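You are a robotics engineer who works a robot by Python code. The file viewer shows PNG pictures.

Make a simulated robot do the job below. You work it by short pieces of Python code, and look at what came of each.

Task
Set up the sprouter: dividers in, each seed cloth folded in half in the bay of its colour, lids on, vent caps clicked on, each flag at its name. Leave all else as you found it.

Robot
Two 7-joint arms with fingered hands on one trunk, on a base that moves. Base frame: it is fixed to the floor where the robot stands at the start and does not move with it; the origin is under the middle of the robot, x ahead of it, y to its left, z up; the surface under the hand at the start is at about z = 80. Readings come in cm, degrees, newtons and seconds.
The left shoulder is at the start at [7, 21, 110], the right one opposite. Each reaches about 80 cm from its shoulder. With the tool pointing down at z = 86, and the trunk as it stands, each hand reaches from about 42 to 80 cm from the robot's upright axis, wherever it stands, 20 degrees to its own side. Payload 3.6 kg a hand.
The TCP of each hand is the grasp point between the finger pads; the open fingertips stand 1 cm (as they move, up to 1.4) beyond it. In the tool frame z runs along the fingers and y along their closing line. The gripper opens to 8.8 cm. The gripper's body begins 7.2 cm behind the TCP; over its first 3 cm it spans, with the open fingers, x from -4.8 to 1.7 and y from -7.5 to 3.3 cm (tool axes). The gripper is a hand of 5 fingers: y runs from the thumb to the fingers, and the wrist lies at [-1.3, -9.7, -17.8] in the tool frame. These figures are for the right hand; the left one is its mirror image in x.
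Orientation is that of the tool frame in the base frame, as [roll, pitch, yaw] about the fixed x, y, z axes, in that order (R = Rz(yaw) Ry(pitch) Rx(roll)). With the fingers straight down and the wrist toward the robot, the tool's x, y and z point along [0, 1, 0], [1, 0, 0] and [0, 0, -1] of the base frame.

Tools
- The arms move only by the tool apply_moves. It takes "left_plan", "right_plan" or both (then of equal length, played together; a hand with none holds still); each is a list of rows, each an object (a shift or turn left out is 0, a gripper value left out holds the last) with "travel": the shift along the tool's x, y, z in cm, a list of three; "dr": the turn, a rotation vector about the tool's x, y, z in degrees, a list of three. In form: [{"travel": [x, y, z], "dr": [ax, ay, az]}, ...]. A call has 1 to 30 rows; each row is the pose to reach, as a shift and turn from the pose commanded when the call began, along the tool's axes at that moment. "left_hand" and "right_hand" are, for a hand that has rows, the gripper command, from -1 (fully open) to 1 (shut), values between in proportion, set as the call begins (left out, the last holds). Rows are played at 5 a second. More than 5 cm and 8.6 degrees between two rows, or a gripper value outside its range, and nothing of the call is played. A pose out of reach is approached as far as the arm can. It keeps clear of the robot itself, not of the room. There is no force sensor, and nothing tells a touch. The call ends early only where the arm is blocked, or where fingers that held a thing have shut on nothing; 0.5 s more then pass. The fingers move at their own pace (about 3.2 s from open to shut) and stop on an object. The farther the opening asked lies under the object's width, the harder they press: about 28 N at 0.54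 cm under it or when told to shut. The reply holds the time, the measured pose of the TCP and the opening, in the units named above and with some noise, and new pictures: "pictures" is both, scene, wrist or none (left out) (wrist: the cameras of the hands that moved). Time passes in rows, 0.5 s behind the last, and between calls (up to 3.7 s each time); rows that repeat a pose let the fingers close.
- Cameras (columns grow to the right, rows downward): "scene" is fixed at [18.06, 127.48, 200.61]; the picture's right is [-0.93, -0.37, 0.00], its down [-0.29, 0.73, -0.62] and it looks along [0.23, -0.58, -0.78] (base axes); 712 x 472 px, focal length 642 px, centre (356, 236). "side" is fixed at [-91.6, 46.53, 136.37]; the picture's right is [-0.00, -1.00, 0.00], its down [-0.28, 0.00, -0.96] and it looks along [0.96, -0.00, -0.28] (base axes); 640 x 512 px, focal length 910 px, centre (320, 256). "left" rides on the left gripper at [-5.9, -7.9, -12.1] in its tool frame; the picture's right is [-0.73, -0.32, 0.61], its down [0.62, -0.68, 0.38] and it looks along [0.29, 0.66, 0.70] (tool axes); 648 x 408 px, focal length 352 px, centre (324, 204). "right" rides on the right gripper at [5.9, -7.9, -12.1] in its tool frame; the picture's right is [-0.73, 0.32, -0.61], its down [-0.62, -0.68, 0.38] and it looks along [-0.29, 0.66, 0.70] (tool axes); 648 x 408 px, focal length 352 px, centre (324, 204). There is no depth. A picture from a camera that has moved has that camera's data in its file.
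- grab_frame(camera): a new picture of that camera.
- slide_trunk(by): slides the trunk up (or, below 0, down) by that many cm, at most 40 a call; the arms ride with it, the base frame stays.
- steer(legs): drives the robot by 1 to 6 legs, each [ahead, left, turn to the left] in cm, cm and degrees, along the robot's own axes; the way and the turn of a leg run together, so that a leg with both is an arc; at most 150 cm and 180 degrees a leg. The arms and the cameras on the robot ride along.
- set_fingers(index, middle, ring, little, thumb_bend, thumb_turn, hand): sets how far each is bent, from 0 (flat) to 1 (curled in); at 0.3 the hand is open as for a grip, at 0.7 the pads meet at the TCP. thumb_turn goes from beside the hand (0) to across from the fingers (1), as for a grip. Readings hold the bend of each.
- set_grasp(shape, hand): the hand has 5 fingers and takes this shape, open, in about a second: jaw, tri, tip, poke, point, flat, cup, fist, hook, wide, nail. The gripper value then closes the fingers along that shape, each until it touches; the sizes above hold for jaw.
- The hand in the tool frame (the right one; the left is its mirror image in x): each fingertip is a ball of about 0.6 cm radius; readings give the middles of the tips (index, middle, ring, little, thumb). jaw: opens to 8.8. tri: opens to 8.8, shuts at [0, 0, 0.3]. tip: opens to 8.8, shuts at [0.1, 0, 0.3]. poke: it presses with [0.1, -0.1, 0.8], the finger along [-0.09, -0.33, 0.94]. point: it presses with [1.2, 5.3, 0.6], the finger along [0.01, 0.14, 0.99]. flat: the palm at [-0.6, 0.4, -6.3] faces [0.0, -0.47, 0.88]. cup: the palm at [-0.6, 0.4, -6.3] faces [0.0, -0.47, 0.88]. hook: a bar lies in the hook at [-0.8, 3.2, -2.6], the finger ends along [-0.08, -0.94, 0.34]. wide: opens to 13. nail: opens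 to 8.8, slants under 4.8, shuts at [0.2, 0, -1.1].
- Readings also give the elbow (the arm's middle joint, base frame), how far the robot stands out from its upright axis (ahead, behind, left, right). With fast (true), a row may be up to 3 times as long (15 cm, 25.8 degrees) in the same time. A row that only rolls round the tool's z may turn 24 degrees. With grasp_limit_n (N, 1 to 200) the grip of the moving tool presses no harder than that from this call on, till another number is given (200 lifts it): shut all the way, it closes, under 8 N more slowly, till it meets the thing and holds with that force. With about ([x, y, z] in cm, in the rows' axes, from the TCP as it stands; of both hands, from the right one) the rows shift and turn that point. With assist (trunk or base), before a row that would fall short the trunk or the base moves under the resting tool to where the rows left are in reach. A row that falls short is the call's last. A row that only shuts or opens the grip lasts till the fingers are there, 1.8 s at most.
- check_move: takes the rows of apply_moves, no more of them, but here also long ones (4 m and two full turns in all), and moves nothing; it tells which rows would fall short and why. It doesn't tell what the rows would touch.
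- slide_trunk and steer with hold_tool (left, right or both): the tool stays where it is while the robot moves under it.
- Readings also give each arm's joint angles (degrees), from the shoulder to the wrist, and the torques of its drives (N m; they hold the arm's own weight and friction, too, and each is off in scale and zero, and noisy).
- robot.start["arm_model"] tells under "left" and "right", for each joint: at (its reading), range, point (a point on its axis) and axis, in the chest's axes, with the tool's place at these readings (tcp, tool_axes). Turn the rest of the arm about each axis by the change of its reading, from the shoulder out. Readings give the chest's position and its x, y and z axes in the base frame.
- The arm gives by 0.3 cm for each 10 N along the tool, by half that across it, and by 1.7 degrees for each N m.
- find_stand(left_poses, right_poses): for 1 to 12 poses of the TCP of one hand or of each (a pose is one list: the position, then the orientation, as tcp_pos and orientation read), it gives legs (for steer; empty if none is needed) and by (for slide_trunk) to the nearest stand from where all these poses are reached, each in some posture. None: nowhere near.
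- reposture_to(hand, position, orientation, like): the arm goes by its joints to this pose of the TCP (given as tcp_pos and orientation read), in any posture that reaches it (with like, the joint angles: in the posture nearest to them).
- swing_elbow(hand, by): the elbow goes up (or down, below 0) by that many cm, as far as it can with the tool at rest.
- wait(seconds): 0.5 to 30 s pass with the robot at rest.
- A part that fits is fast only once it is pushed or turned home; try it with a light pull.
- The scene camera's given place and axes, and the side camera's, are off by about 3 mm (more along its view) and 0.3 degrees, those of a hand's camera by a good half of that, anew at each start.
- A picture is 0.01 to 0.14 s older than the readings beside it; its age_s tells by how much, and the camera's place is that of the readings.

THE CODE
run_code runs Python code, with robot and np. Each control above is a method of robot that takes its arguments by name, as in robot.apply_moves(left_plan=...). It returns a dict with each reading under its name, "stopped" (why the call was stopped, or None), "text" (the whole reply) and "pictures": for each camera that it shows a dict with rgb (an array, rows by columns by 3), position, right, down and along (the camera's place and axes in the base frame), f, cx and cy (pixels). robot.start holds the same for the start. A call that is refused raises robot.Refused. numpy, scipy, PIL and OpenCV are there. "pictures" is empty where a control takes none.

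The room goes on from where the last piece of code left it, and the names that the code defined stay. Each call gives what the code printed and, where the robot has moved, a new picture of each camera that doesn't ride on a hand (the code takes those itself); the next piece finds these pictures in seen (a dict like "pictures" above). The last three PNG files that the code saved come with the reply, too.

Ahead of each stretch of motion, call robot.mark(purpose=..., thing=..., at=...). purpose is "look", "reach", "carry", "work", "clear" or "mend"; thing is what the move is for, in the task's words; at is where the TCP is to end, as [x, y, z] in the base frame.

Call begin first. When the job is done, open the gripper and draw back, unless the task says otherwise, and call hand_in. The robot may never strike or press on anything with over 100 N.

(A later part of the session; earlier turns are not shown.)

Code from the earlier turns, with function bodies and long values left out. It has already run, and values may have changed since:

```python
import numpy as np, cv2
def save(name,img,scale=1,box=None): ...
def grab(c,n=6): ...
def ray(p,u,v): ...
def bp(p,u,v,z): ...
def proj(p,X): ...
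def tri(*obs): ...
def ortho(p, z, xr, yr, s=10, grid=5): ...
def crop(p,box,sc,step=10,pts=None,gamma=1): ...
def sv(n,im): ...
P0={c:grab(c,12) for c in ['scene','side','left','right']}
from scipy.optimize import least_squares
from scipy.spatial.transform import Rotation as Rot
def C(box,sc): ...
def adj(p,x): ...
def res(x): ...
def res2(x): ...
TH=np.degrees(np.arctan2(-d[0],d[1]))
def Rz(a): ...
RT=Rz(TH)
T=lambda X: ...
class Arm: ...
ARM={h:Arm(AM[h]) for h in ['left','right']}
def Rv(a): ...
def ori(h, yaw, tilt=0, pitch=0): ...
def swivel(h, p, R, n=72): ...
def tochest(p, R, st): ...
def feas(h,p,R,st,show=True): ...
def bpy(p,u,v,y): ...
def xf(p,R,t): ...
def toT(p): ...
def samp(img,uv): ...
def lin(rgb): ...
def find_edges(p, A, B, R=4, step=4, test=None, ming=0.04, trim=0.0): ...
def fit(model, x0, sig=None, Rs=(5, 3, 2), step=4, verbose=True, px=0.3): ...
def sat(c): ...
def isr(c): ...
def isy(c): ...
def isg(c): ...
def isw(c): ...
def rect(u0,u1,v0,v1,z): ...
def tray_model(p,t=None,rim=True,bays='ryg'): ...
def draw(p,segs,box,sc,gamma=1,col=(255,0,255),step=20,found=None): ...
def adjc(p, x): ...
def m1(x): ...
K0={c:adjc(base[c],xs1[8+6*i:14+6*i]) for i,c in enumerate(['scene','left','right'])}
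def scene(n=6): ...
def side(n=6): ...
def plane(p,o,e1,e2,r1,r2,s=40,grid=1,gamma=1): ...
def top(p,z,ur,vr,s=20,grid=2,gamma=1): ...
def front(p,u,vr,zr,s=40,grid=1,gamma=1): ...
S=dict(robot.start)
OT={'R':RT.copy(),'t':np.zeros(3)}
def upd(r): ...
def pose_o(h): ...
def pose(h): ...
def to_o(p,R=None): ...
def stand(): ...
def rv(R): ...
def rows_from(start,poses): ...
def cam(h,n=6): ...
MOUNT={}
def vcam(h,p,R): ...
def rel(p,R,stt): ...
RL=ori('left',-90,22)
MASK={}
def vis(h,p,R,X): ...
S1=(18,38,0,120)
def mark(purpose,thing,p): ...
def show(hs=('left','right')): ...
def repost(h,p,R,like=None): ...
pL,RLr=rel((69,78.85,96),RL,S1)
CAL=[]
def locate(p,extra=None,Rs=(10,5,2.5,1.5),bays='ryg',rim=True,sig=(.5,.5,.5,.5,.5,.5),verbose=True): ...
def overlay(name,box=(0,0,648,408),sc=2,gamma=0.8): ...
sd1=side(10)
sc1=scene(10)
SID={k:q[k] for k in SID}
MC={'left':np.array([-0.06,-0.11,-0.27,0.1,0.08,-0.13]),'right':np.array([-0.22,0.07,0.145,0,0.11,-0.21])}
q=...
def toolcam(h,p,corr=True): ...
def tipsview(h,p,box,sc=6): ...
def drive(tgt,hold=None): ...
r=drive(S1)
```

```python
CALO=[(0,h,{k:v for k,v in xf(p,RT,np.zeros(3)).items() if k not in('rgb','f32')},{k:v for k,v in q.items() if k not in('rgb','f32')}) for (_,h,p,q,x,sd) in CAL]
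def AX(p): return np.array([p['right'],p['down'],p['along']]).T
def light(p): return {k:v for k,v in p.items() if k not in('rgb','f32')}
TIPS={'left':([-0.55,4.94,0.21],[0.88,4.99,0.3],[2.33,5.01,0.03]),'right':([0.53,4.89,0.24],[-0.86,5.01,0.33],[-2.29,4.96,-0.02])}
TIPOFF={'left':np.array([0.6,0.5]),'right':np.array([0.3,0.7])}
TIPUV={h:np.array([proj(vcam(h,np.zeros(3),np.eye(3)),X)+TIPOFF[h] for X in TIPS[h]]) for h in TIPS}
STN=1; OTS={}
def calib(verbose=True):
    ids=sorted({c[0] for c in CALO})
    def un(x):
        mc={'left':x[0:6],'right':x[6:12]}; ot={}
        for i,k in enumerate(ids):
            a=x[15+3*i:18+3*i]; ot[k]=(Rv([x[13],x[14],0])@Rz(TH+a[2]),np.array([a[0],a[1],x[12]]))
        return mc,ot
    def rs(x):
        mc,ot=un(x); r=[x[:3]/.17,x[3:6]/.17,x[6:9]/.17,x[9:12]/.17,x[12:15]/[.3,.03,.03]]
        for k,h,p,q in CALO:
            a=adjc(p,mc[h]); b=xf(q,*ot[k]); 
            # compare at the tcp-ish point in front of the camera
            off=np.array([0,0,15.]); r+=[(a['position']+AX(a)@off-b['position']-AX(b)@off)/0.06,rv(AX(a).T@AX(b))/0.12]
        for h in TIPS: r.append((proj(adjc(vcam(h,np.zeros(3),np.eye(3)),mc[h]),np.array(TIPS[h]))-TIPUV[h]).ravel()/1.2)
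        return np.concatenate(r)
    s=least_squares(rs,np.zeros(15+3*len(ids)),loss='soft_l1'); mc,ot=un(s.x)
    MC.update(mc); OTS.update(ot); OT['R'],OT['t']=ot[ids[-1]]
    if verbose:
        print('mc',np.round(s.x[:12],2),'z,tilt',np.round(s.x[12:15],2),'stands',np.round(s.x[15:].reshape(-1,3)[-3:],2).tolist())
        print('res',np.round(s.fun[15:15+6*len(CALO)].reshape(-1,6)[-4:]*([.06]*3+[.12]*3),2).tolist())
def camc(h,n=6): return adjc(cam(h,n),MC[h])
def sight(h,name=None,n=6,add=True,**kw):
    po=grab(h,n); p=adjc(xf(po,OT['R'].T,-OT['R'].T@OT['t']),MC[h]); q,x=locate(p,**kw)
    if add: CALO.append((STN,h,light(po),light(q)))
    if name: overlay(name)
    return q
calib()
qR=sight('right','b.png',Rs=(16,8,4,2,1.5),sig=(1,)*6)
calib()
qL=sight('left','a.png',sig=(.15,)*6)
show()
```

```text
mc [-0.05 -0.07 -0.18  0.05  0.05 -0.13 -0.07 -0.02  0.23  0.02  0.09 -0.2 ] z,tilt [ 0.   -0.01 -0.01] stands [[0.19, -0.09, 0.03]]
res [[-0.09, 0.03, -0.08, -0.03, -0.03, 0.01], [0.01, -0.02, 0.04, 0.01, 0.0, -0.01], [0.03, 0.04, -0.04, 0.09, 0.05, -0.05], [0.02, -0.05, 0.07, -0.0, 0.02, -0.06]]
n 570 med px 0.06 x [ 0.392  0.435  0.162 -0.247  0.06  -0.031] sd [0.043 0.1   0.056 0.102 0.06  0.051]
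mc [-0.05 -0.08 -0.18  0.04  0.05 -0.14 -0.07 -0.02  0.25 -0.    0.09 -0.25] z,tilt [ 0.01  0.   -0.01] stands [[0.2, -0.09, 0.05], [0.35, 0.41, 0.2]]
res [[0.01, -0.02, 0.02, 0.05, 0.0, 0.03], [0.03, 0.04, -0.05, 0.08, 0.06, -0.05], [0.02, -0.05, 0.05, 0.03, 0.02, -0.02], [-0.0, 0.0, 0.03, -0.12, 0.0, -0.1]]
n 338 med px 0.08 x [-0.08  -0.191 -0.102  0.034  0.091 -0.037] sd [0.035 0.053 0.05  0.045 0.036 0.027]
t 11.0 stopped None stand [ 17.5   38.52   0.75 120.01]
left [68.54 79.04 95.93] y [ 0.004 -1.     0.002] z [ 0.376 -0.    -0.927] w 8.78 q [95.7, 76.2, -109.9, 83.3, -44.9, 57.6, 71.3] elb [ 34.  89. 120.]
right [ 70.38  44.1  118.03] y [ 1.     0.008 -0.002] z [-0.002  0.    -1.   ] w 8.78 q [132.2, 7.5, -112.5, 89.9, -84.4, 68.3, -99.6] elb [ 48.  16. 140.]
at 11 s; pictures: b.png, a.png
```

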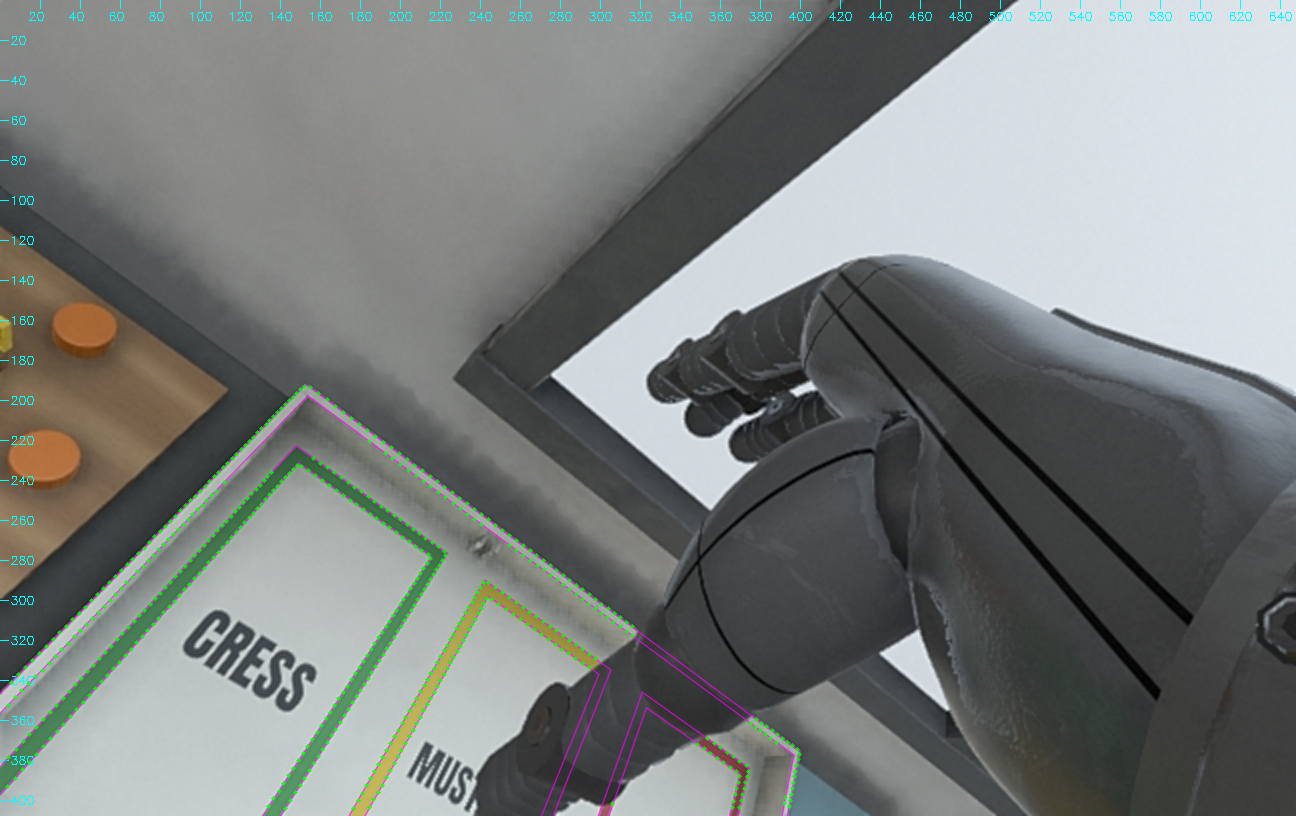

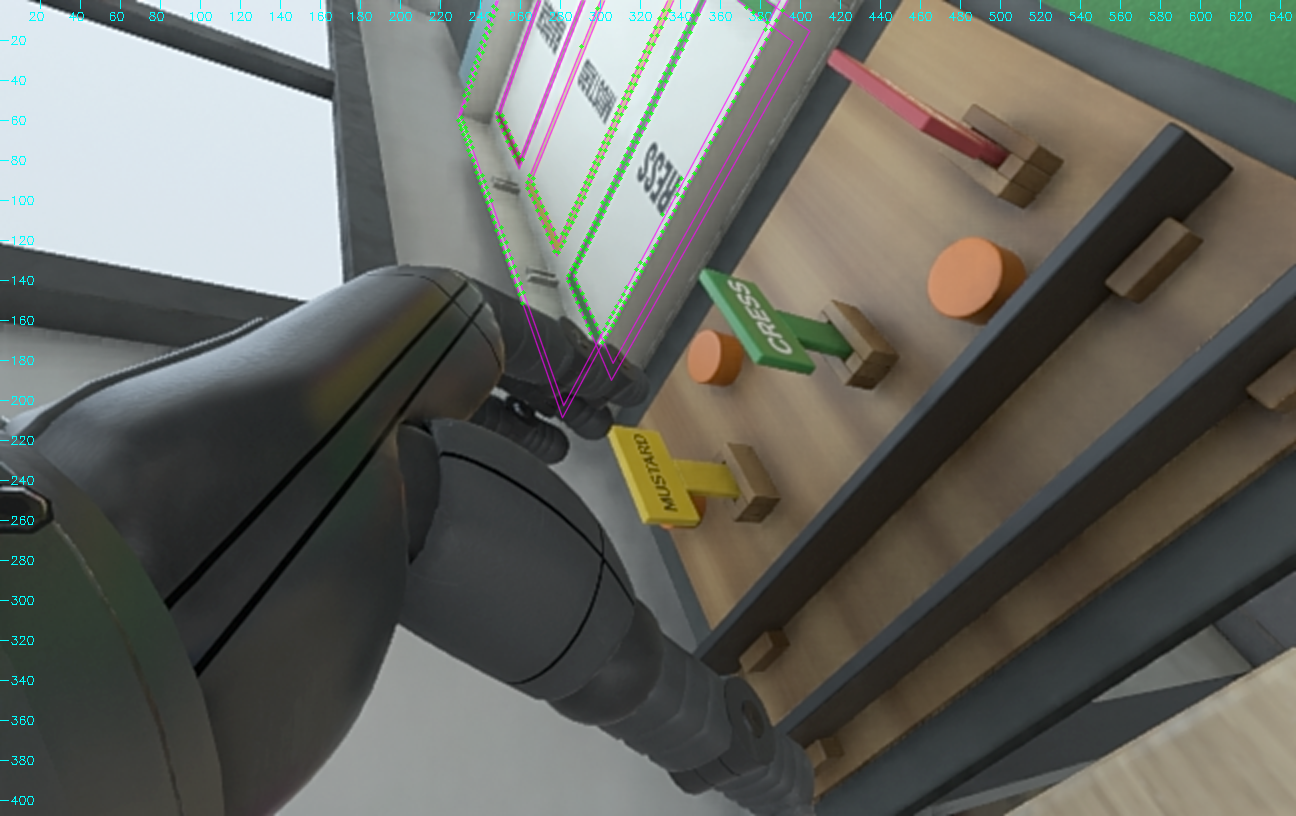

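```python
calib()
def box_edges(c,R,hs):
    # returns dict of edges by (axis,s1,s2)
    E={}
    for a in range(3):
        b,d=[i for i in range(3) if i!=a]
        for s1 in(-1,1):
            for s2 in(-1,1):
                o=np.zeros(3);o[b]=s1*hs[b];o[d]=s2*hs[d];e=np.zeros(3);e[a]=hs[a]
                E[(a,s1,s2)]=(np.array(c)+R@(o-e),np.array(c)+R@(o+e))
    return E
def box_vis(p,c,R,hs):
    # visible edges with (A,B,kind); silhouette edges are directed so that the box lies at image-left
    o=R.T@(p['position']-c); out=[]
    for (a,s1,s2),(A,B) in box_edges(c,R,hs).items():
        b,d=[i for i in range(3) if i!=a]
        v1=s1*o[b]>hs[b]; v2=s2*o[d]>hs[d]
        if v1 or v2: out.append(((a,s1,s2),v1 and v2))
    return out
def box_model(p,c,R,hs,ref,inside,inner=True,skip=()):
    E=box_edges(c,R,hs); E0=box_edges(*ref,hs); M=[]
    for k,both in box_vis(p,*ref,hs):
        if k in skip: continue
        A,B=E[k]
        if both:
            if inner: M.append((p,A,B,lambda l,r:inside(l) and inside(r)))
        else:
            A0,B0=E0[k]; n=np.cross(A0-p['position'],B0-p['position'])
            if n@(np.array(ref[0])-p['position'])>0: A,B=B,A
            M.append((p,A,B,lambda l,r:inside(l) and not inside(r)))
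    return M
isdiv=lambda c: c.mean()<0.36 and c[0]<1.13*c[2]+0.01
def m2(x):
    M=[]; hs=x[0:3]
    for i,v in enumerate((73.85,78.85)):
        c=np.array([x[4+4*i],x[5+4*i],x[3]+hs[2]]); R=Rz(x[6+4*i])@Rv([x[7+4*i],0,0])
        for p in (qL,K0['scene']): M+=box_model(p,c,R,hs,(np.array([70.5,v,82.5]),np.eye(3)),isdiv)
    return M
xd=fit(m2,[13.95,.25,1.7,80.8,70.5,73.85,0,0,70.5,78.85,0,0],[.3,.2,.2,.1]+[.3,.3,1,3]*2,Rs=(4,2,1.5))
M,F=fit.last
sv('a.png',draw(qL,[(m[1],m[2]) for m in M if m[0] is qL],(330,0,648,408),3.5,0.6,found=np.vstack([f[1] for m,f in zip(M,F) if m[0] is qL])))
sv('b.png',draw(K0['scene'],[(m[1],m[2]) for m in M if m[0] is not qL],(165,360,335,445),8,0.6,found=np.vstack([f[1] for m,f in zip(M,F) if m[0] is not qL])))
```

```text
mc [-0.07 -0.08 -0.16  0.08  0.08 -0.13 -0.08 -0.04  0.31 -0.02  0.11 -0.23] z,tilt [-0.04 -0.01 -0.01] stands [[0.23, -0.1, 0.03], [0.34, 0.53, 0.1]]
res [[-0.0, 0.02, -0.01, 0.06, 0.02, -0.05], [0.04, -0.04, 0.05, 0.04, 0.01, -0.03], [-0.04, -0.04, 0.03, -0.16, 0.02, -0.06], [0.04, 0.04, -0.08, 0.07, 0.07, 0.0]]
n 371 med px 0.08 x [13.988  0.257  1.653 80.794 70.386 73.789  0.085  1.024 70.566 78.818  0.091  1.006] sd [0.193 0.005 0.055 0.098 0.193 0.065 0.018 1.897 0.198 0.085 0.017 2.812]
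at 11 s; pictures: a.png, b.png
```

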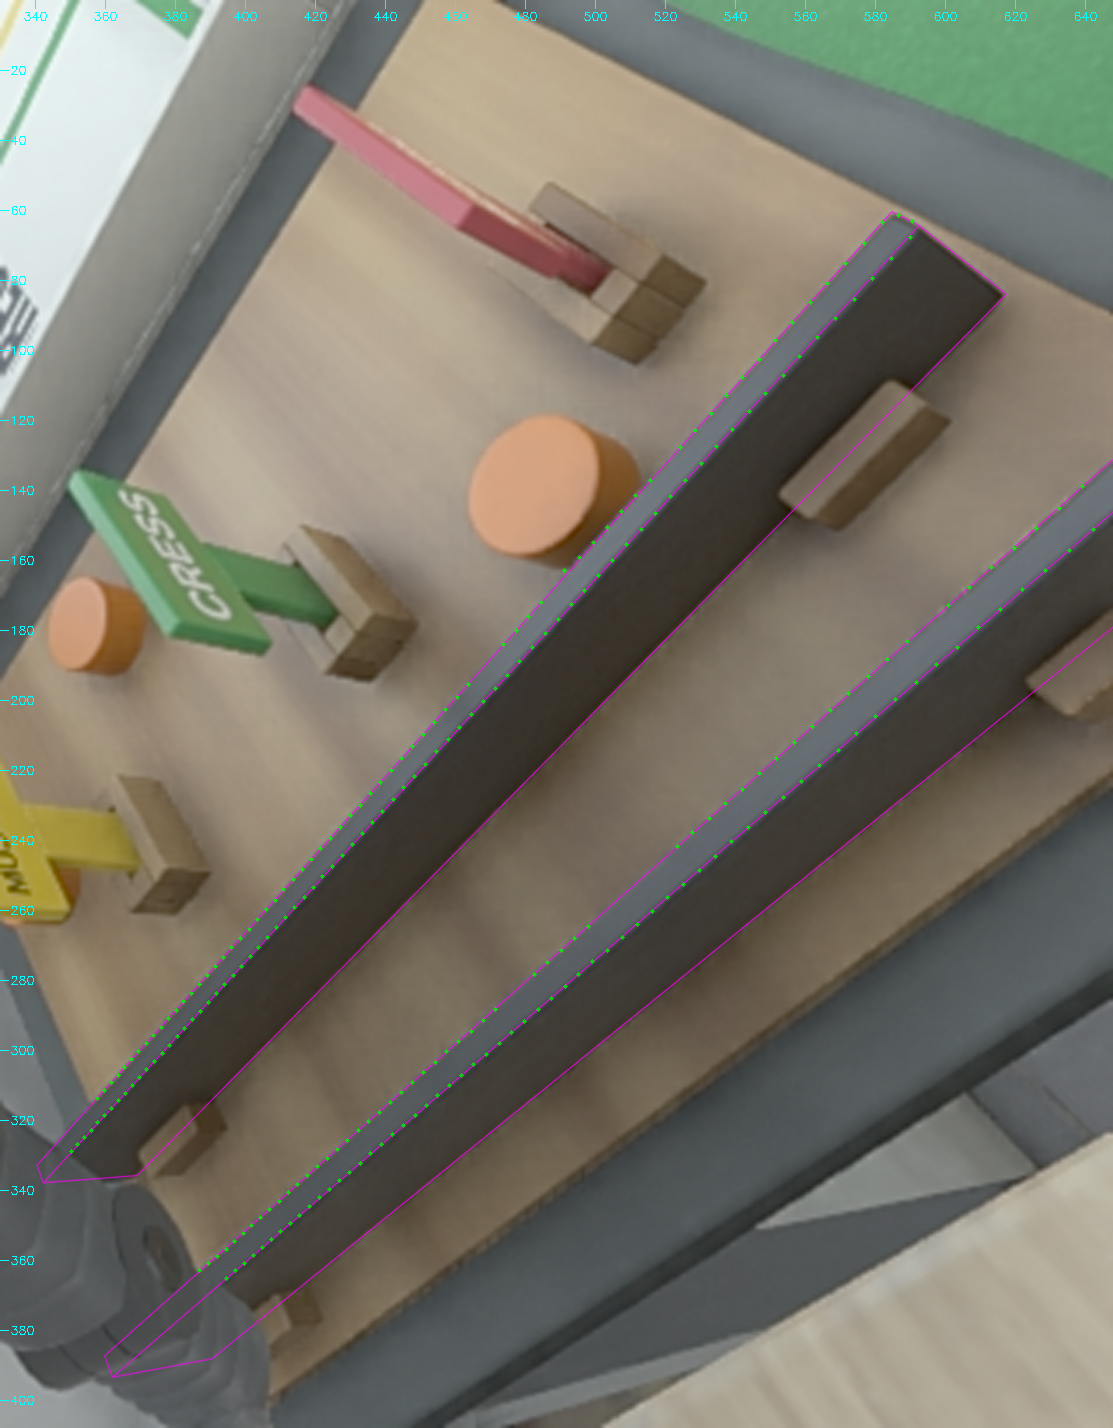

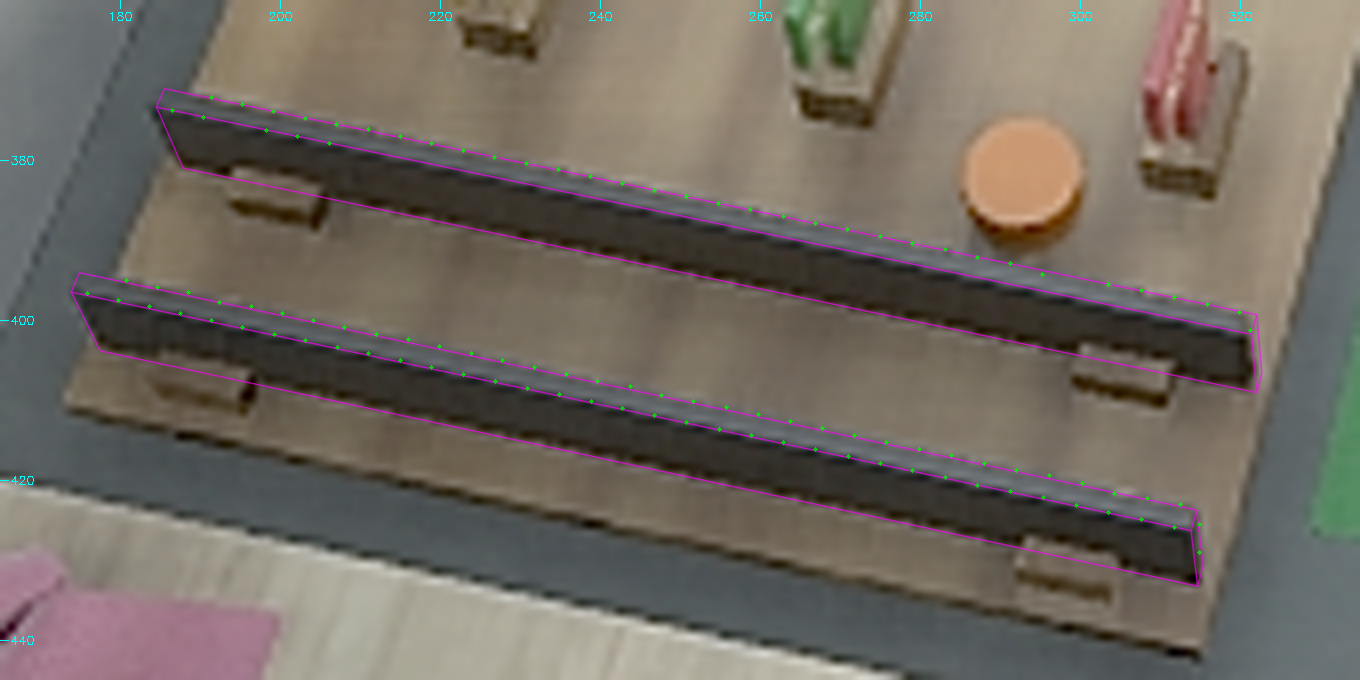

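```python
def sidev(p,v,ur,zr,s=40,grid=1,gamma=1): return plane(p,(0,v,0),(1,0,0),(0,0,1),(ur[1],ur[0]),(zr[1],zr[0]),s,grid,gamma)
sv('a.png',np.vstack([np.hstack([sidev(p,v,ur,(80,85.5),90,0.5,0.6) for p,ur in [(sc1,(82.5,86)),(sc1,(55,58.5)),(qL,(55,58.5))]]) for v in (74.06,79.08)]))
isdiv2=lambda c: c.mean()<0.42 and (c[0]<1.2*c[2]+0.01 or c.mean()<0.13)
def m3(x):
    M=[]; hs=np.array([x[0],.25,x[1]])
    for i,v in enumerate((73.82,78.82)):
        c=np.array([x[2+i],v,80.8+hs[2]]); R=Rz(0.09)
        for p in (qL,K0['scene'],sc1):
            for m in box_model(p,c,R,hs,(np.array([70.5,v,82.5]),np.eye(3)),isdiv2):
                if abs(m[1][2]-m[2][2])>1: M.append((m[0],m[1],m[2],None))
    return M
xd2=fit(m3,[13.95,1.68,70.47,70.47],[.3,.01,.3,.3],Rs=(2,1.5),step=1.5)
RL=ori('left',-90,22); RW=ori('right',45)
print(robot.check_move(left_plan=rows_from(pose('left'),[((70.5,78.82,86),RL),((70.5,78.82,82.6),RL),((70.5,78.82,93),RL),((72.15,20.63,91),RL),((72.15,20.63,82.4),RL),((72.15,20.63,93),RL),((73,73.8,93),RL),((73,73.8,82.6),RL),((73,73.8,93),RL),((74.7,37,91),RL),((74.7,37,82.4),RL)]))['text'])
print(robot.check_move(right_plan=rows_from(pose('right'),[((62,6,104),RW)]))['text'])
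```

```text
n 59 med px 0.14 x [14.012  1.68  70.55  70.516] sd [0.014 0.01  0.019 0.021]
every row is in reach
left fingertips at the last pose, as now bent (base frame): [[68.4, 44.5, 81.9], [69.7, 44.6, 82.4], [70.9, 44.8, 83.2], [71.5, 45.1, 85.1], [67.2, 54.3, 82.2]]
right hand would fall short: row 1 (row 1: joint 7 at its end (1 is at the shoulder); short by 7.2 cm and 8.0 degrees; another posture of the arm reaches the last pose; with assist the robot looks for a place from which the rows are in reach)
right fingertips at the last pose, as now bent (base frame): [[62.8, 20.8, 103.8], [64.0, 20.1, 103.7], [65.2, 19.3, 104.0], [66.1, 18.4, 105.6], [57.5, 12.5, 103.9]]
at 11 s; pictures: scene, side, a.png
```

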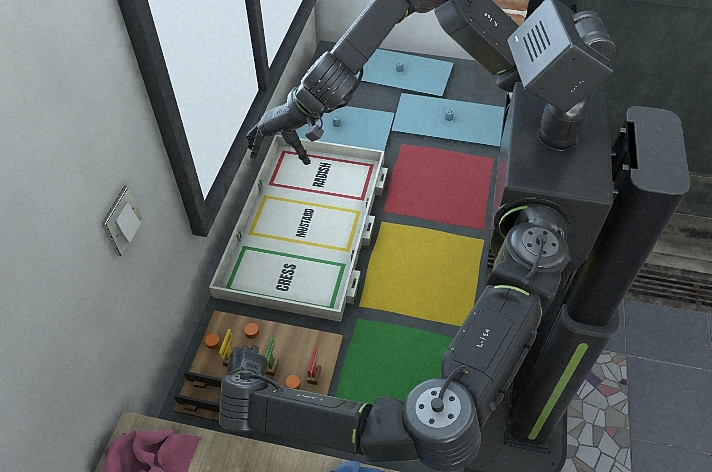

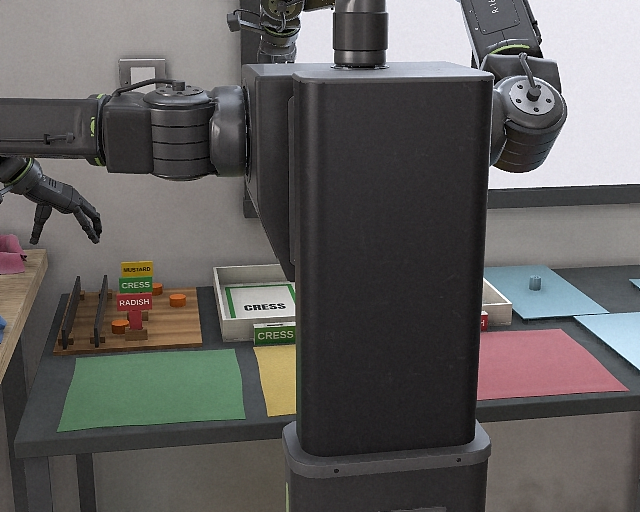

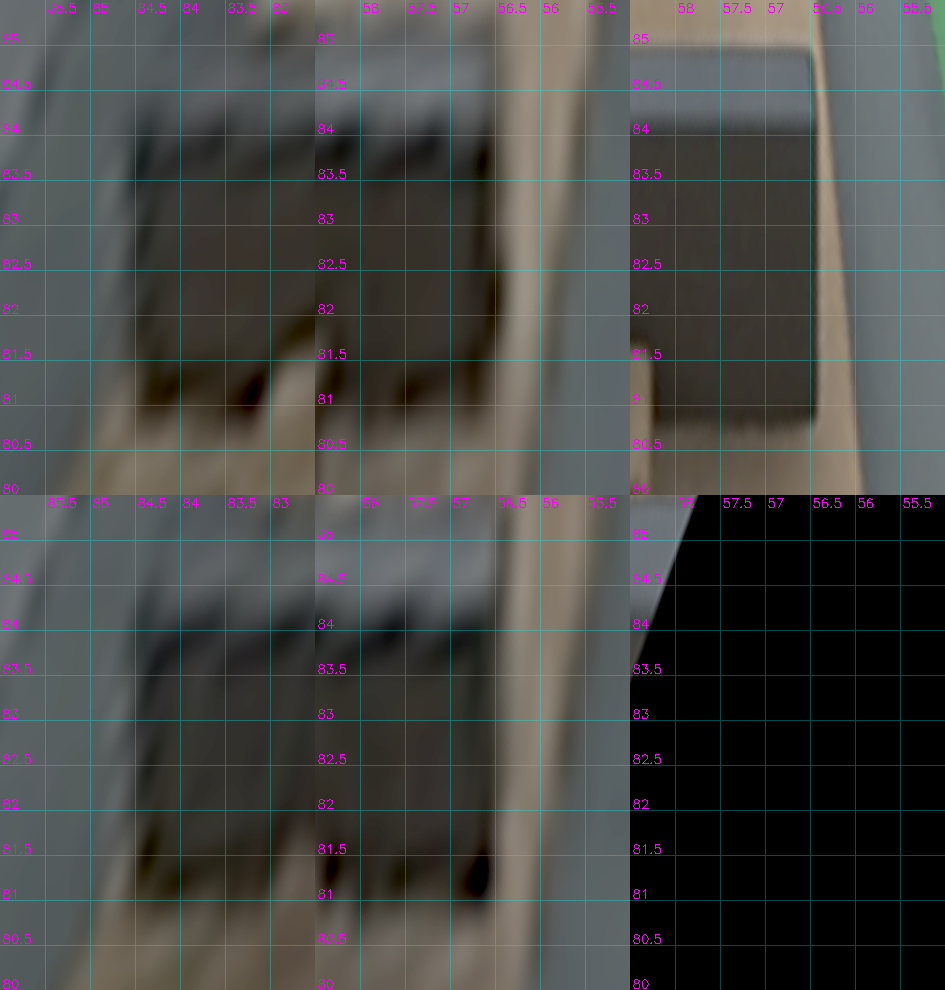

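```python
from scipy.ndimage import distance_transform_edt
FREE={h:distance_transform_edt(np.pad(1-MASK[h],1))[1:-1,1:-1] for h in MASK}
def vmargin(h,p,R,X):
    c=vcam(h,p,R); uv=proj(c,np.array(X)); m=[]
    for (u,v) in uv: m.append(FREE[h][int(v),int(u)] if 0<=u<648 and 0<=v<408 else -1)
    return min(m)
X=[(58.2,20.6,82),(86.1,20.6,82),(58.2,37,82),(86.1,37,82),(58.2,20.6,88),(86.1,20.6,88),(58.2,37,88),(86.1,37,88)]
best=[]
for yaw in range(20,91,10):
  for tilt in(-20,-10,0,10):
    for pit in (0,10,20):
      R=ori('right',yaw,tilt,pit)
      for cv in(-4,0,4):
        for cz in(104,108,112,116):
          p=np.array([58,cv,cz])-R@MOUNT['right'][0]
          if (p+R@[0,5,0])[1]>11: continue
          m=vmargin('right',p,R,X)
          if m>8: best.append((np.linalg.norm(np.array([58,cv,cz])-[58,29,84]),m,yaw,tilt,pit,np.round(p,1)))
best.sort(key=lambda b:b[0])
for b in best[:14]:
    print(b); feas('right',b[5],ori('right',*b[2:5]),stand())
```

```text
(np.float64(40.311288741492746), np.float64(18.027756377319946), 50, -20, 20, array([ 67.4,   7.2, 101.9]))
right [ 67.4   7.2 101.9] (np.float64(17.419974176233133), np.float64(38.42107709115792), np.float64(0.8419233180607311), np.float64(120.05778262551954)) D 45.7 margin 31 n>3: 43 [ 87.  79. -97.  92. -33.  50. 127.] elbow [ 34. -12. 119.]
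(np.float64(40.607881008493905), np.float64(9.055385138137417), 40, -10, 0, array([ 66.4,   6.3, 103.1]))
right [ 66.4   6.3 103.1] (np.float64(17.419974176233133), np.float64(38.42107709115792), np.float64(0.8419233180607311), np.float64(120.05778262551954)) D 42.5 margin 29 n>3: 40 [-32. 118.  14. 101. -35.  38. 140.] elbow [ 35.  -9. 131.]
(np.float64(43.18564576337837), np.float64(12.041594578792296), 50, -20, 20, array([ 67.4,   7.2, 105.9]))
right [ 67.4   7.2 105.9] (np.float64(17.419974176233133), np.float64(38.42107709115792), np.float64(0.8419233180607311), np.float64(120.05778262551954)) D 45.4 margin 30 n>3: 43 [-36. 114.  14.  93.  -1.  46. 109.] elbow [ 35. -10. 129.]
(np.float64(43.18564576337837), np.float64(24.0), 60, 0, 10, array([ 68. ,   5.6, 105.5]))
right [ 68.    5.6 105.5] (np.float64(17.419974176233133), np.float64(38.42107709115792), np.float64(0.8419233180607311), np.float64(120.05778262551954)) D 44.8 margin 32 n>3: 41 [-34. 115.  18.  95. -22.  45. 106.] elbow [ 35. -10. 130.]
(np.float64(43.278170016764804), np.float64(15.0), 40, -20, 0, array([64.9,  0. , 98.7]))
right [64.9  0.  98.7] (np.float64(17.419974176233133), np.float64(38.42107709115792), np.float64(0.8419233180607311), np.float64(120.05778262551954)) D 47.8 margin 26 n>3: 41 [-40. 120.   4.  86.  -7.  49. 113.] elbow [ 37.  -9. 130.]
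(np.float64(43.278170016764804), np.float64(12.806248474865697), 50, -20, 20, array([ 67.4,   3.2, 101.9]))
right [ 67.4   3.2 101.9] (np.float64(17.419974176233133), np.float64(38.42107709115792), np.float64(0.8419233180607311), np.float64(120.05778262551954)) D 48.1 margin 26 n>3: 41 [  97.   79. -109.   85.  -27.   55.  120.] elbow [ 33. -12. 120.]
(np.float64(43.278170016764804), np.float64(12.0), 50, -10, 10, array([ 67.4,   1. , 100.6]))
right [ 67.4   1.  100.6] (np.float64(17.419974176233133), np.float64(38.42107709115792), np.float64(0.8419233180607311), np.float64(120.05778262551954)) D 47.5 margin 27 n>3: 44 [-39. 117.   9.  87.  -6.  47. 100.] elbow [ 36. -10. 129.]
(np.float64(43.278170016764804), np.float64(25.495097567963924), 60, -10, 20, array([ 67.5,   3.9, 102.5]))
right [ 67.5   3.9 102.5] (np.float64(17.419974176233133), np.float64(38.42107709115792), np.float64(0.8419233180607311), np.float64(120.05778262551954)) D 48.0 margin 24 n>3: 38 [-42. 121.   7.  85.  12.  54.  82.] elbow [ 38.  -9. 130.]
(np.float64(43.278170016764804), np.float64(13.0), 70, 0, 20, array([ 67.4,   4.8, 103.4]))
right [ 67.4   4.8 103.4] (np.float64(17.419974176233133), np.float64(38.42107709115792), np.float64(0.8419233180607311), np.float64(120.05778262551954)) D 47.5 margin 25 n>3: 36 [-40. 121.   8.  87.   9.  56.  72.] elbow [ 38.  -8. 131.]
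(np.float64(45.967379738244816), np.float64(20.591260281974), 40, -20, 0, array([ 64.9,   0. , 102.7]))
right [ 64.9   0.  102.7] (np.float64(17.419974176233133), np.float64(38.42107709115792), np.float64(0.8419233180607311), np.float64(120.05778262551954)) D 47.6 margin 28 n>3: 36 [-33. 118.   6.  87. -14.  53. 121.] elbow [ 35.  -9. 131.]
(np.float64(45.967379738244816), np.float64(26.0), 50, -20, 20, array([ 67.4,   3.2, 105.9]))
right [ 67.4   3.2 105.9] (np.float64(17.419974176233133), np.float64(38.42107709115792), np.float64(0.8419233180607311), np.float64(120.05778262551954)) D 47.7 margin 27 n>3: 40 [-36. 115.  10.  86.   2.  54. 104.] elbow [ 35. -10. 129.]
(np.float64(45.967379738244816), np.float64(14.142135623730951), 50, -10, 10, array([ 67.4,   1. , 104.6]))
right [ 67.4   1.  104.6] (np.float64(17.419974176233133), np.float64(38.42107709115792), np.float64(0.8419233180607311), np.float64(120.05778262551954)) D 47.4 margin 31 n>3: 39 [-33. 115.  11.  87. -13.  50. 109.] elbow [ 35. -10. 130.]
(np.float64(45.967379738244816), np.float64(29.206163733020468), 60, -10, 20, array([ 67.5,   3.9, 106.5]))
right [ 67.5   3.9 106.5] (np.float64(17.419974176233133), np.float64(38.42107709115792), np.float64(0.8419233180607311), np.float64(120.05778262551954)) D 47.8 margin 25 n>3: 35 [-37. 116.  14.  86.  -1.  56.  95.] elbow [ 36. -10. 129.]
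(np.float64(45.967379738244816), np.float64(13.0), 60, 0, 10, array([ 68. ,   1.6, 105.5]))
right [ 68.    1.6 105.5] (np.float64(17.419974176233133), np.float64(38.42107709115792), np.float64(0.8419233180607311), np.float64(120.05778262551954)) D 47.0 margin 30 n>3: 40 [-33. 116.  13.  88. -16.  51.  99.] elbow [ 35. -10. 130.]
at 11 s; pictures: none, as the robot has not moved
```

```python
def sols(h,p,R,mn=10,n=48):
    st=stand(); pc,Rc=tochest(p,R,st); out,D=swivel(h,pc,Rc,n)
    return [(o[0],o[1],Rz(st[2])@o[2]+[st[0],st[1],st[3]]) for o in out if o[0]>mn]
def jpath(h,qg,n=9):
    st=stand(); q0=np.array(S[h+'_joint angles']); f=lambda x:np.round(Rz(st[2])@x+[st[0],st[1],st[3]])
    for t in np.linspace(0,1,n):
        p,R,pts,_=ARM[h].fk(q0+t*(np.array(qg)-q0),True); print('tcp',f(p),'elb',f(pts[3]),'wr',f(pts[5]))
PW=(68,4,104.5); RW=ori('right',60,0,10)
ss=[s for s in sols('right',PW,RW) if s[1][0]>30 and s[1][5]<0]
for s in ss: print(round(s[0]),np.round(s[1]),np.round(s[2]))
qg=min(ss,key=lambda s:np.abs(s[1][:3]-[105,65,-110]).max())[1]; jpath('right',qg)
```

```text
26 [ 114.   78. -118.   93.  134.  -55.  -60.] [ 34. -12. 123.]
21 [ 89.  79. -88.  93. 127. -60. -55.] [ 34. -12. 120.]
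17 [ 64.  77. -59.  93. 120. -64. -52.] [ 34. -12. 117.]
12 [ 48.  74. -38.  93. 114. -69. -49.] [ 34. -11. 115.]
tcp [ 70.  44. 118.] elb [ 48.  16. 140.] wr [ 60.  43. 136.]
tcp [ 67.  47. 119.] elb [ 48.  12. 139.] wr [ 63.  37. 136.]
tcp [ 68.  48. 126.] elb [ 48.   7. 137.] wr [ 66.  30. 136.]
tcp [ 75.  43. 133.] elb [ 47.   3. 135.] wr [ 68.  24. 135.]
tcp [ 83.  31. 135.] elb [ 46.  -1. 132.] wr [ 69.  17. 133.]
tcp [ 88.  17. 129.] elb [ 44.  -5. 130.] wr [ 69.  10. 130.]
tcp [ 86.   7. 118.] elb [ 41.  -8. 127.] wr [ 68.   4. 127.]
tcp [ 78.   3. 108.] elb [ 38. -10. 125.] wr [ 66.  -2. 124.]
tcp [ 68.   4. 105.] elb [ 34. -12. 122.] wr [ 63.  -8. 120.]
at 11 s; pictures: none, as the robot has not moved
```

```python
best=[]
for yaw in range(-20,61,10):
  for tilt in(-50,-40,-30,-20,-10,0,10):
    for pit in (-30,-20,-10,0,10,20,30):
      R=ori('right',yaw,tilt,pit)
      for cu in(52,58):
       for cv in(-4,2,8):
        for cz in(106,112,118):
          p=np.array([cu,cv,cz])-R@MOUNT['right'][0]
          if max((p+R@[0,5,0])[1],(p+R@[0,-5,0])[1])>12 or p[2]<92: continue
          m=vmargin('right',p,R,X)
          if m>8: best.append((np.linalg.norm(np.array([cu,cv,cz])-[66,29,84]),m,yaw,tilt,pit,np.round(p,1),(cu,cv,cz)))
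best.sort(key=lambda b:b[0]); print(len(best))
k=0
for b in best:
    ss=[s for s in sols('right',b[5],ori('right',*b[2:5]),8,24) if s[1][0]>30 and s[1][5]>0 and s[1][6]<0 and s[1][4]<0]
    if ss:
        s=max(ss,key=lambda s:s[0]); print(np.round(b[0]),b[1:],round(s[0]),np.round(s[1]),np.round(s[2])); k+=1
    if k>15: break
```

```text
227
38.0 (np.float64(29.0), -20, -40, -20, array([56.6, 11.1, 97.5]), (52, 8, 112)) 16 [  50.   98.  -70.  128.  -83.   30. -131.] [ 24. -13. 122.]
38.0 (np.float64(12.0), -10, -40, -10, array([58.3, 11. , 98.1]), (52, 8, 112)) 17 [  46.   97.  -66.  127.  -83.   26. -138.] [ 25. -13. 122.]
41.0 (np.float64(18.0), 0, -30, -20, array([ 61.3,   9.9, 102.9]), (58, 8, 118)) 16 [  56.   82.  -53.  112.  -75.   65. -150.] [ 31. -13. 118.]
41.0 (np.float64(14.317821063276353), 10, -30, -10, array([ 63.3,  10.5, 103.6]), (58, 8, 118)) 13 [  59.   81.  -57.  111.  -75.   59. -159.] [ 32. -13. 118.]
41.0 (np.float64(25.0), -20, -50, -30, array([55.2,  8.5, 98.3]), (52, 2, 112)) 11 [ 115.  102. -130.  116.  -56.   47. -161.] [ 22. -13. 117.]
41.0 (np.float64(38.897300677553446), -20, -50, -20, array([57.5,  7.4, 98.5]), (52, 2, 112)) 16 [ 111.  103. -126.  118.  -62.   38. -156.] [ 21. -13. 117.]
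42.0 (np.float64(31.827660925679098), -20, -40, -20, array([ 56.6,  11.1, 103.5]), (52, 8, 118)) 14 [  49.  102.  -58.  130.  -75.   38. -131.] [ 23. -13. 124.]
42.0 (np.float64(14.0), -20, -40, -10, array([ 58.7,   9.8, 104.1]), (52, 8, 118)) 12 [  54.  103.  -63.  132.  -91.   32. -117.] [ 22. -13. 124.]
42.0 (np.float64(16.278820596099706), -10, -40, -10, array([ 58.3,  11. , 104.1]), (52, 8, 118)) 15 [  46.  101.  -55.  129.  -75.   33. -137.] [ 24. -13. 124.]
42.0 (np.float64(37.0), 0, -30, -10, array([ 57.7,   9.6, 103.6]), (52, 8, 118)) 18 [  34.  100.  -40.  126.  -74.   43. -148.] [ 25. -13. 124.]
44.0 (np.float64(9.899494936611665), -10, -50, -30, array([ 60.1,   9. , 104.3]), (58, 2, 118)) 9 [  37.   86.  -41.  104.  -49.   60. -163.] [ 29. -13. 118.]
44.0 (np.float64(22.0), -10, -40, -30, array([ 59.6,   6.6, 103.2]), (58, 2, 118)) 14 [  43.   87.  -45.  104.  -58.   65. -158.] [ 29. -13. 119.]
45.0 (np.float64(15.0), -20, -50, -20, array([57.5,  1.4, 98.5]), (52, -4, 112)) 8 [ 131.  110. -137.  108.  -62.   53. -164.] [ 20. -12. 113.]
46.0 (np.float64(25.45584412271571), -20, -50, -30, array([ 55.2,   8.5, 104.3]), (52, 2, 118)) 18 [ 102.  102. -108.  119.  -54.   53. -154.] [ 22. -13. 118.]
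46.0 (np.float64(9.219544457292887), -20, -50, -20, array([ 57.5,   7.4, 104.5]), (52, 2, 118)) 23 [ 101.  104. -106.  121.  -61.   44. -149.] [ 21. -13. 118.]
46.0 (np.float64(18.0), -20, -40, -30, array([ 54.4,   6.2, 103.2]), (52, 2, 118)) 22 [  99.  102. -102.  119.  -63.   59. -148.] [ 22. -13. 119.]
at 11 s; pictures: none, as the robot has not moved
```

```python
for PW1,RW1 in [((56,4,104),ori('right',60,0,10)),((54,2,103),ori('right',50,0,0))]:
  ss=[s for s in sols('right',PW1,RW1) if s[1][0]>0 and s[1][5]<0]
  for s in ss: print(round(s[0]),np.round(s[1]),np.round(s[2]))
  qg=min(ss,key=lambda s:np.abs(s[1][:3]-[105,60,-110]).max())[1]; print(np.round(qg)); jpath('right',qg)
```

```text
11 [ 146.   14.  136.  117. -114.  -70. -153.] [ 43.   8. 143.]
17 [ 26. 110. -40. 117. 147. -44. -71.] [ 23. -12. 129.]
25 [ 41. 105. -50. 117. 139. -48. -64.] [ 23. -13. 126.]
27 [ 64. 102. -68. 117. 131. -53. -58.] [ 22. -13. 123.]
23 [ 95. 101. -95. 117. 125. -58. -53.] [ 22. -13. 120.]
17 [ 125.  103. -119.  117.  119.  -64.  -49.] [ 22. -13. 116.]
12 [ 144.  107. -134.  117.  114.  -69.  -46.] [ 23. -13. 113.]
[ 95. 101. -95. 117. 125. -58. -53.]
tcp [ 70.  44. 118.] elb [ 48.  16. 140.] wr [ 60.  43. 136.]
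tcp [ 65.  47. 119.] elb [ 49.  10. 137.] wr [ 63.  36. 136.]
tcp [ 65.  47. 126.] elb [ 48.   4. 134.] wr [ 65.  29. 134.]
tcp [ 71.  41. 132.] elb [ 47.  -1. 131.] wr [ 65.  21. 132.]
tcp [ 78.  29. 133.] elb [ 44.  -6. 128.] wr [ 65.  14. 130.]
tcp [ 82.  16. 126.] elb [ 39.  -9. 124.] wr [ 63.   8. 127.]
tcp [ 78.   6. 116.] elb [ 34. -12. 122.] wr [ 60.   2. 124.]
tcp [ 68.   3. 107.] elb [ 28. -13. 120.] wr [ 56.  -3. 122.]
tcp [ 56.   4. 104.] elb [ 22. -13. 119.] wr [ 51.  -8. 120.]
12 [ 141.    4.  128.  123. -105.  -69. -153.] [ 45.  13. 142.]
15 [ 146.    8.  132.  123. -109.  -62. -151.] [ 43.  11. 144.]
12 [ 150.   13.  135.  123. -114.  -56. -148.] [ 41.   9. 145.]
17 [ 16. 122. -37. 123. 147. -34. -63.] [ 23. -10. 135.]
21 [ 24. 117. -40. 123. 136. -39. -54.] [ 22. -11. 132.]
21 [ 35. 112. -47. 123. 128. -44. -47.] [ 21. -12. 129.]
21 [ 50. 108. -57. 123. 121. -49. -42.] [ 21. -13. 126.]
21 [ 71. 105. -73. 123. 115. -55. -38.] [ 20. -13. 123.]
20 [ 96. 104. -93. 123. 110. -61. -35.] [ 20. -13. 119.]
13 [ 120.  106. -113.  123.  106.  -68.  -33.] [ 21. -13. 116.]
[ 96. 104. -93. 123. 110. -61. -35.]
tcp [ 70.  44. 118.] elb [ 48.  16. 140.] wr [ 60.  43. 136.]
tcp [ 66.  47. 119.] elb [ 49.  10. 138.] wr [ 63.  36. 136.]
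tcp [ 66.  47. 126.] elb [ 48.   4. 134.] wr [ 64.  28. 134.]
tcp [ 71.  41. 132.] elb [ 46.  -2. 131.] wr [ 65.  21. 132.]
tcp [ 77.  29. 133.] elb [ 43.  -6. 127.] wr [ 64.  14. 130.]
tcp [ 80.  16. 127.] elb [ 38. -10. 124.] wr [ 62.   8. 127.]
tcp [ 77.   5. 117.] elb [ 33. -12. 122.] wr [ 58.   2. 125.]
tcp [ 67.   1. 107.] elb [ 27. -13. 120.] wr [ 54.  -3. 122.]
tcp [ 54.   2. 103.] elb [ 20. -13. 119.] wr [ 49.  -6. 121.]
at 11 s; pictures: none, as the robot has not moved
```

```python
X=[(58.2,20.6,84),(86.1,20.6,82),(58.2,37,84),(86.1,37,82),(58.2,20.6,88),(86.1,20.6,88),(58.2,37,88),(86.1,37,88)]
best=[]
for yaw in range(-10,41,10):
  for tilt in(-30,-20,-10,0):
    for pit in (-20,-10,0,10):
      R=ori('right',yaw,tilt,pit)
      for pu in(48,52,56,60):
       for pv in(2,6,10):
        for pz in(100,105,110):
          p=np.array([pu,pv,pz]); m=vmargin('right',p,R,X)
          if m>8: best.append((np.linalg.norm(p+R@MOUNT['right'][0]-[66,29,84])+0.15*abs(tilt)+0.1*abs(pit),m,yaw,tilt,pit,p))
best.sort(key=lambda b:b[0]); print(len(best))
k=0
for b in best:
    ss=[s for s in sols('right',b[5],ori('right',*b[2:5]),8,24) if s[1][0]>0 and s[1][5]>0 and s[1][6]<0 and s[1][4]<0]
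    if ss:
        s=max(ss,key=lambda s:s[0]); ck=robot.check_move(right_plan=rows_from(pose('right'),[(b[5],ori('right',*b[2:5]))]))['text'][:60].split('\n')[0]
        print(np.round(b[0]),b[1:],round(s[0]),np.round(s[1]),np.round(s[2]),ck); k+=1
    if k>15: break
```

```text
549
40.0 (np.float64(13.0), 20, -10, 0, array([ 56,  10, 100])) 8 [  10.  109.  -27.  136.  -96.   28. -150.] [ 26. -12. 129.] every row is in reach
44.0 (np.float64(29.68164415931166), 20, -10, 0, array([ 56,  10, 105])) 8 [  18.  112.  -25.  136.  -82.   34. -158.] [ 24. -12. 131.] every row is in reach
44.0 (np.float64(29.0), 10, -30, -10, array([ 60,  10, 100])) 13 [   4.   71.    1.  116.  -86.   68. -158.] [ 29. -12. 110.] every row is in reach
45.0 (np.float64(30.805843601498726), 10, -30, 0, array([ 56,  10, 100])) 14 [ 117.  104. -124.  130.  -85.   44. -157.] [ 21. -13. 116.] every row is in reach
45.0 (np.float64(17.0), 0, -30, -10, array([ 56,  10, 100])) 15 [   9.  110.  -30.  129.  -68.   25. -154.] [ 26. -12. 129.] every row is in reach
46.0 (np.float64(16.0), 10, -30, -10, array([ 56,  10, 100])) 8 [ 135.   99. -139.  124.  -78.   55. -160.] [ 25. -13. 117.] every row is in reach
46.0 (np.float64(19.0), 10, -20, -10, array([ 60,  10, 105])) 15 [  39.   84.  -32.  121.  -85.   66. -151.] [ 30. -13. 118.] every row is in reach
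46.0 (np.float64(22.0), 10, -20, 0, array([ 56,  10, 105])) 9 [  23.  113.  -32.  135.  -78.   29. -151.] [ 23. -12. 131.] every row is in reach
46.0 (np.float64(15.811388300841896), 20, -20, -10, array([ 60,  10, 105])) 8 [  56.   83.  -49.  117.  -78.   67. -164.] [ 31. -13. 118.] every row is in reach
47.0 (np.float64(11.0), 0, -20, -10, array([ 56,  10, 105])) 11 [   5.  125.  -19.  133.  -67.   26. -147.] [ 26.  -8. 137.] every row is in reach
47.0 (np.float64(18.0), 10, -20, -10, array([ 56,  10, 105])) 15 [  28.   99.  -27.  129.  -77.   53. -152.] [ 26. -13. 125.] every row is in reach
48.0 (np.float64(11.661903789690601), 20, -20, 10, array([ 56,  10, 105])) 9 [ 110.  106. -108.  135.  -86.   45. -163.] [ 20. -13. 117.] every row is in reach
48.0 (np.float64(28.0), 0, -30, -10, array([ 60,  10, 105])) 22 [   9.   99.  -12.  122.  -72.   45. -147.] [ 27. -13. 124.] every row is in reach
48.0 (np.float64(23.853720883753127), 20, -10, 0, array([ 56,  10, 110])) 10 [  40.  102.  -29.  134.  -79.   54. -158.] [ 24. -13. 126.] every row is in reach
48.0 (np.float64(17.46424919657298), 10, -30, -10, array([ 60,  10, 105])) 14 [  22.   86.  -17.  117.  -73.   60. -158.] [ 29. -13. 118.] every row is in reach
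49.0 (np.float64(12.529964086141668), 10, -30, 0, array([ 56,  10, 105])) 13 [ 111.  103. -109.  131.  -79.   50. -155.] [ 21. -13. 118.] every row is in reach
at 11 s; pictures: scene, side
```

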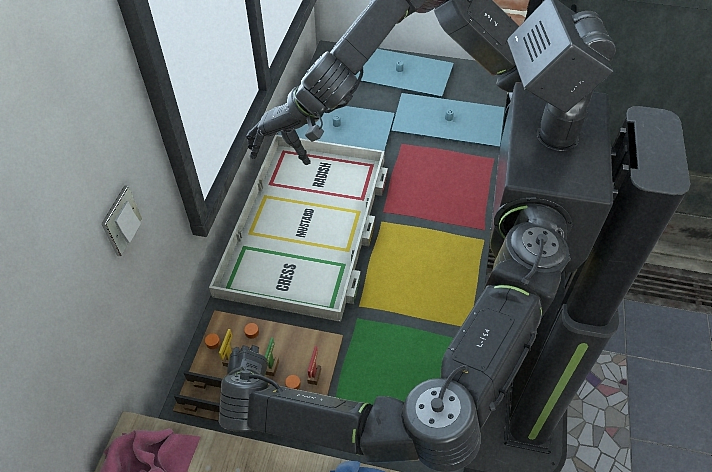

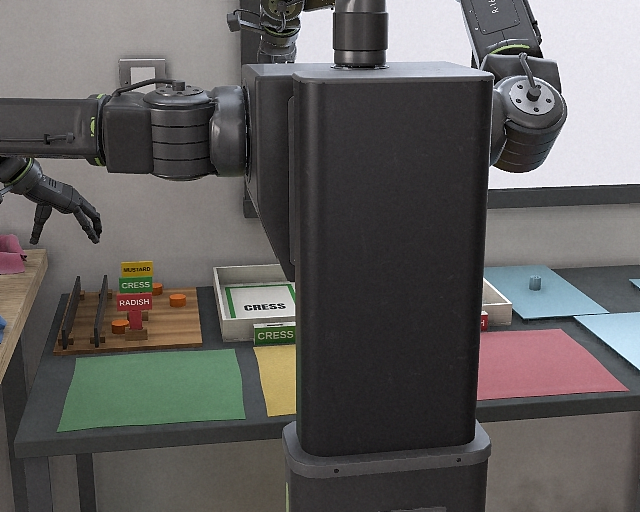

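```python
from scipy.spatial.transform import Slerp
CMD={}
def mix(a,b,t):
    return (a[0]+(b[0]-a[0])*t, a[1]@Rv(rv(a[1].T@b[1])*t))
def curve(start,wps,v,rnd,w=7.0):
    # dense list of (pose, speed)
    W=[(np.array(start[0],float),start[1])]; V=[]
    for x in wps:
        W.append((np.array(x[0],float),x[1] if x[1] is not None else W[-1][1])); V.append(x[2] if len(x)>2 else v)
    L=[max(np.linalg.norm(W[i+1][0]-W[i][0]),1e-6) for i in range(len(V))]
    out=[]; t0=0
    for i in range(len(V)):
        r=min(rnd,0.5*L[i],0.5*L[i+1]) if i+1<len(V) else 0
        t1=1-r/L[i]
        for t in np.linspace(t0,t1,25): out.append((mix(W[i],W[i+1],t),V[i]))
        if r>0:
            a=mix(W[i],W[i+1],t1); t0=r/L[i+1]; b=mix(W[i+1],W[i+2],t0)
            for t in np.linspace(0,1,14)[1:-1]: out.append((mix(mix(a,W[i+1],t),mix(W[i+1],b,t),t),V[i]+(V[i+1]-V[i])*t))
        else: t0=0
    return out
def timing(cv,w=7.0,acc=1.6):
    ds=np.array([max(np.linalg.norm(cv[i+1][0][0]-cv[i][0][0]),np.linalg.norm(rv(cv[i][0][1].T@cv[i+1][0][1]))*cv[i][1]/w,1e-7) for i in range(len(cv)-1)])
    sp=np.array([c[1] for c in cv],float); sp[0]=min(sp[0],0.8); sp[-1]=min(sp[-1],0.6)
    for i in range(len(ds)): sp[i+1]=min(sp[i+1],np.sqrt(sp[i]**2+2*acc*ds[i]))
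    for i in range(len(ds))[::-1]: sp[i]=min(sp[i],np.sqrt(sp[i+1]**2+2*acc*ds[i]))
    return np.r_[0,np.cumsum(ds*2/(sp[1:]+sp[:-1]))]
def sample(cv,tt,n):
    out=[]
    for t in np.linspace(0,tt[-1],n+1)[1:]:
        i=min(np.searchsorted(tt,t,side='right')-1,len(tt)-2); out.append(mix(cv[i][0],cv[i+1][0],min(1,(t-tt[i])/(tt[i+1]-tt[i]))))
    return out
def gv(wd): return float(np.clip(1-2*wd/8.8,-1,1))
def start_of(h,fr):
    if fr=='cmd' and h in CMD: return OT['R'].T@(CMD[h][0]-OT['t']),OT['R'].T@CMD[h][1]
    return pose(h)
def play(P,G=None,fr='meas',check=True,**kw):
    # P: {hand: list of absolute poses}
    G=G or {}; st={h:start_of(h,fr) for h in P}; n=len(next(iter(P.values())))
    if check:
        idx=np.unique(np.linspace(0,n-1,min(n,30)).round().astype(int))
        t=robot.check_move(**{h+'_plan':rows_from(st[h],[P[h][i] for i in idx]) for h in P})['text']
        if 'fall short' in t: print('NOT MOVED:',t); raise RuntimeError('reach')
    for i in range(0,n,30):
        a={h+'_plan':rows_from(st[h],P[h][i:i+30]) for h in P}
        if i==0: a.update({h+'_hand':g for h,g in G.items() if g is not None})
        r=upd(robot.apply_moves(**a,**kw))
        for h in P: st[h]=P[h][i:i+30][-1]; CMD[h]=to_o(*st[h])
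        if r['stopped']: print('STOPPED',r['stopped']); raise RuntimeError('stopped')
    return r
def go(left=None,right=None,gl=None,gr=None,v=4.0,rnd=4.0,nmin=1,hold=0,fr='meas',check=True,**kw):
    W={h:w for h,w in (('left',left),('right',right)) if w is not None}
    CV={h:curve(start_of(h,fr),W[h],v,rnd) for h in W}; TT={h:timing(CV[h]) for h in W}
    n=max(nmin,int(np.ceil(max(t[-1] for t in TT.values()))))
    P={h:sample(CV[h],TT[h],n) for h in W}
    for h in P: P[h]+= [P[h][-1]]*hold
    return play(P,{'left':gl,'right':gr},fr,check,**kw)
def grip(gl=None,gr=None,n=1,**kw):
    a={}
    for h,g in (('left',gl),('right',gr)):
        if g is not None: a[h+'_plan']=[{'travel':[0,0,0],'dr':[0,0,0]}]*n; a[h+'_hand']=g
    r=upd(robot.apply_moves(**a,**kw))
    if r['stopped']: print('STOPPED',r['stopped'])
    return r
RW=ori('right',10,-20,-10)
mark('reach','divider',(70.5,78.82,82.6))
go(left=[((70.5,78.82,86.3),RL)],right=[((60,9,105),RW)],gl=gv(2.1))
show(); print(S['left_fingertips'],S['left_bend'])
pl=camc('left'); sd=side()
DH=np.array([14.0,.25,1.675])
def segs_box(c,R,hs): return list(box_edges(c,R,hs).values())
def tipsT(h): p,R=pose(h); return np.array([p+R@t for t in S[h+'_fingertips']])
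print(np.round(tipsT('left'),2))
sv('a.png',draw(pl,segs_box([70.5,78.82,82.475],Rz(.09),DH)+segs_box([70.5,73.82,82.475],Rz(.09),DH),(0,0,648,408),2,0.7))
sv('b.png',crop(sd,(0,190,160,370),7,10,pts=tipsT('left'),gamma=0.7))
```

```text
t 14.7 stopped None stand [ 17.42  38.42   0.84 120.13]
left [70.47 78.88 86.32] y [ 0.006 -1.    -0.   ] z [ 0.374  0.002 -0.927] w 1.98 q [79.8, 66.1, -108.5, 69.2, -34.3, 51.1, 56.1] elb [ 39.  86. 117.]
right [ 59.93   8.91 105.09] y [ 0.961  0.226 -0.162] z [-0.227  0.3   -0.927] w 8.78 q [127.7, 88.3, -123.1, 121.2, -80.5, 60.7, -153.3] elb [ 29. -13. 121.]
[[-0.45, 1.63, 0.33], [0.93, 1.62, 0.29], [2.35, 1.66, 0.04], [3.65, 1.84, -1.06], [-0.02, -1.7, 0.3]] [0.6, 0.61, 0.6, 0.6, 0.61, 1.0]
[[70.19 77.25 85.85]
 [71.45 77.27 86.4 ]
 [72.68 77.23 87.17]
 [73.47 77.06 88.67]
 [70.56 80.58 86.04]]
at 15 s; pictures: scene, side, a.png, b.png
```

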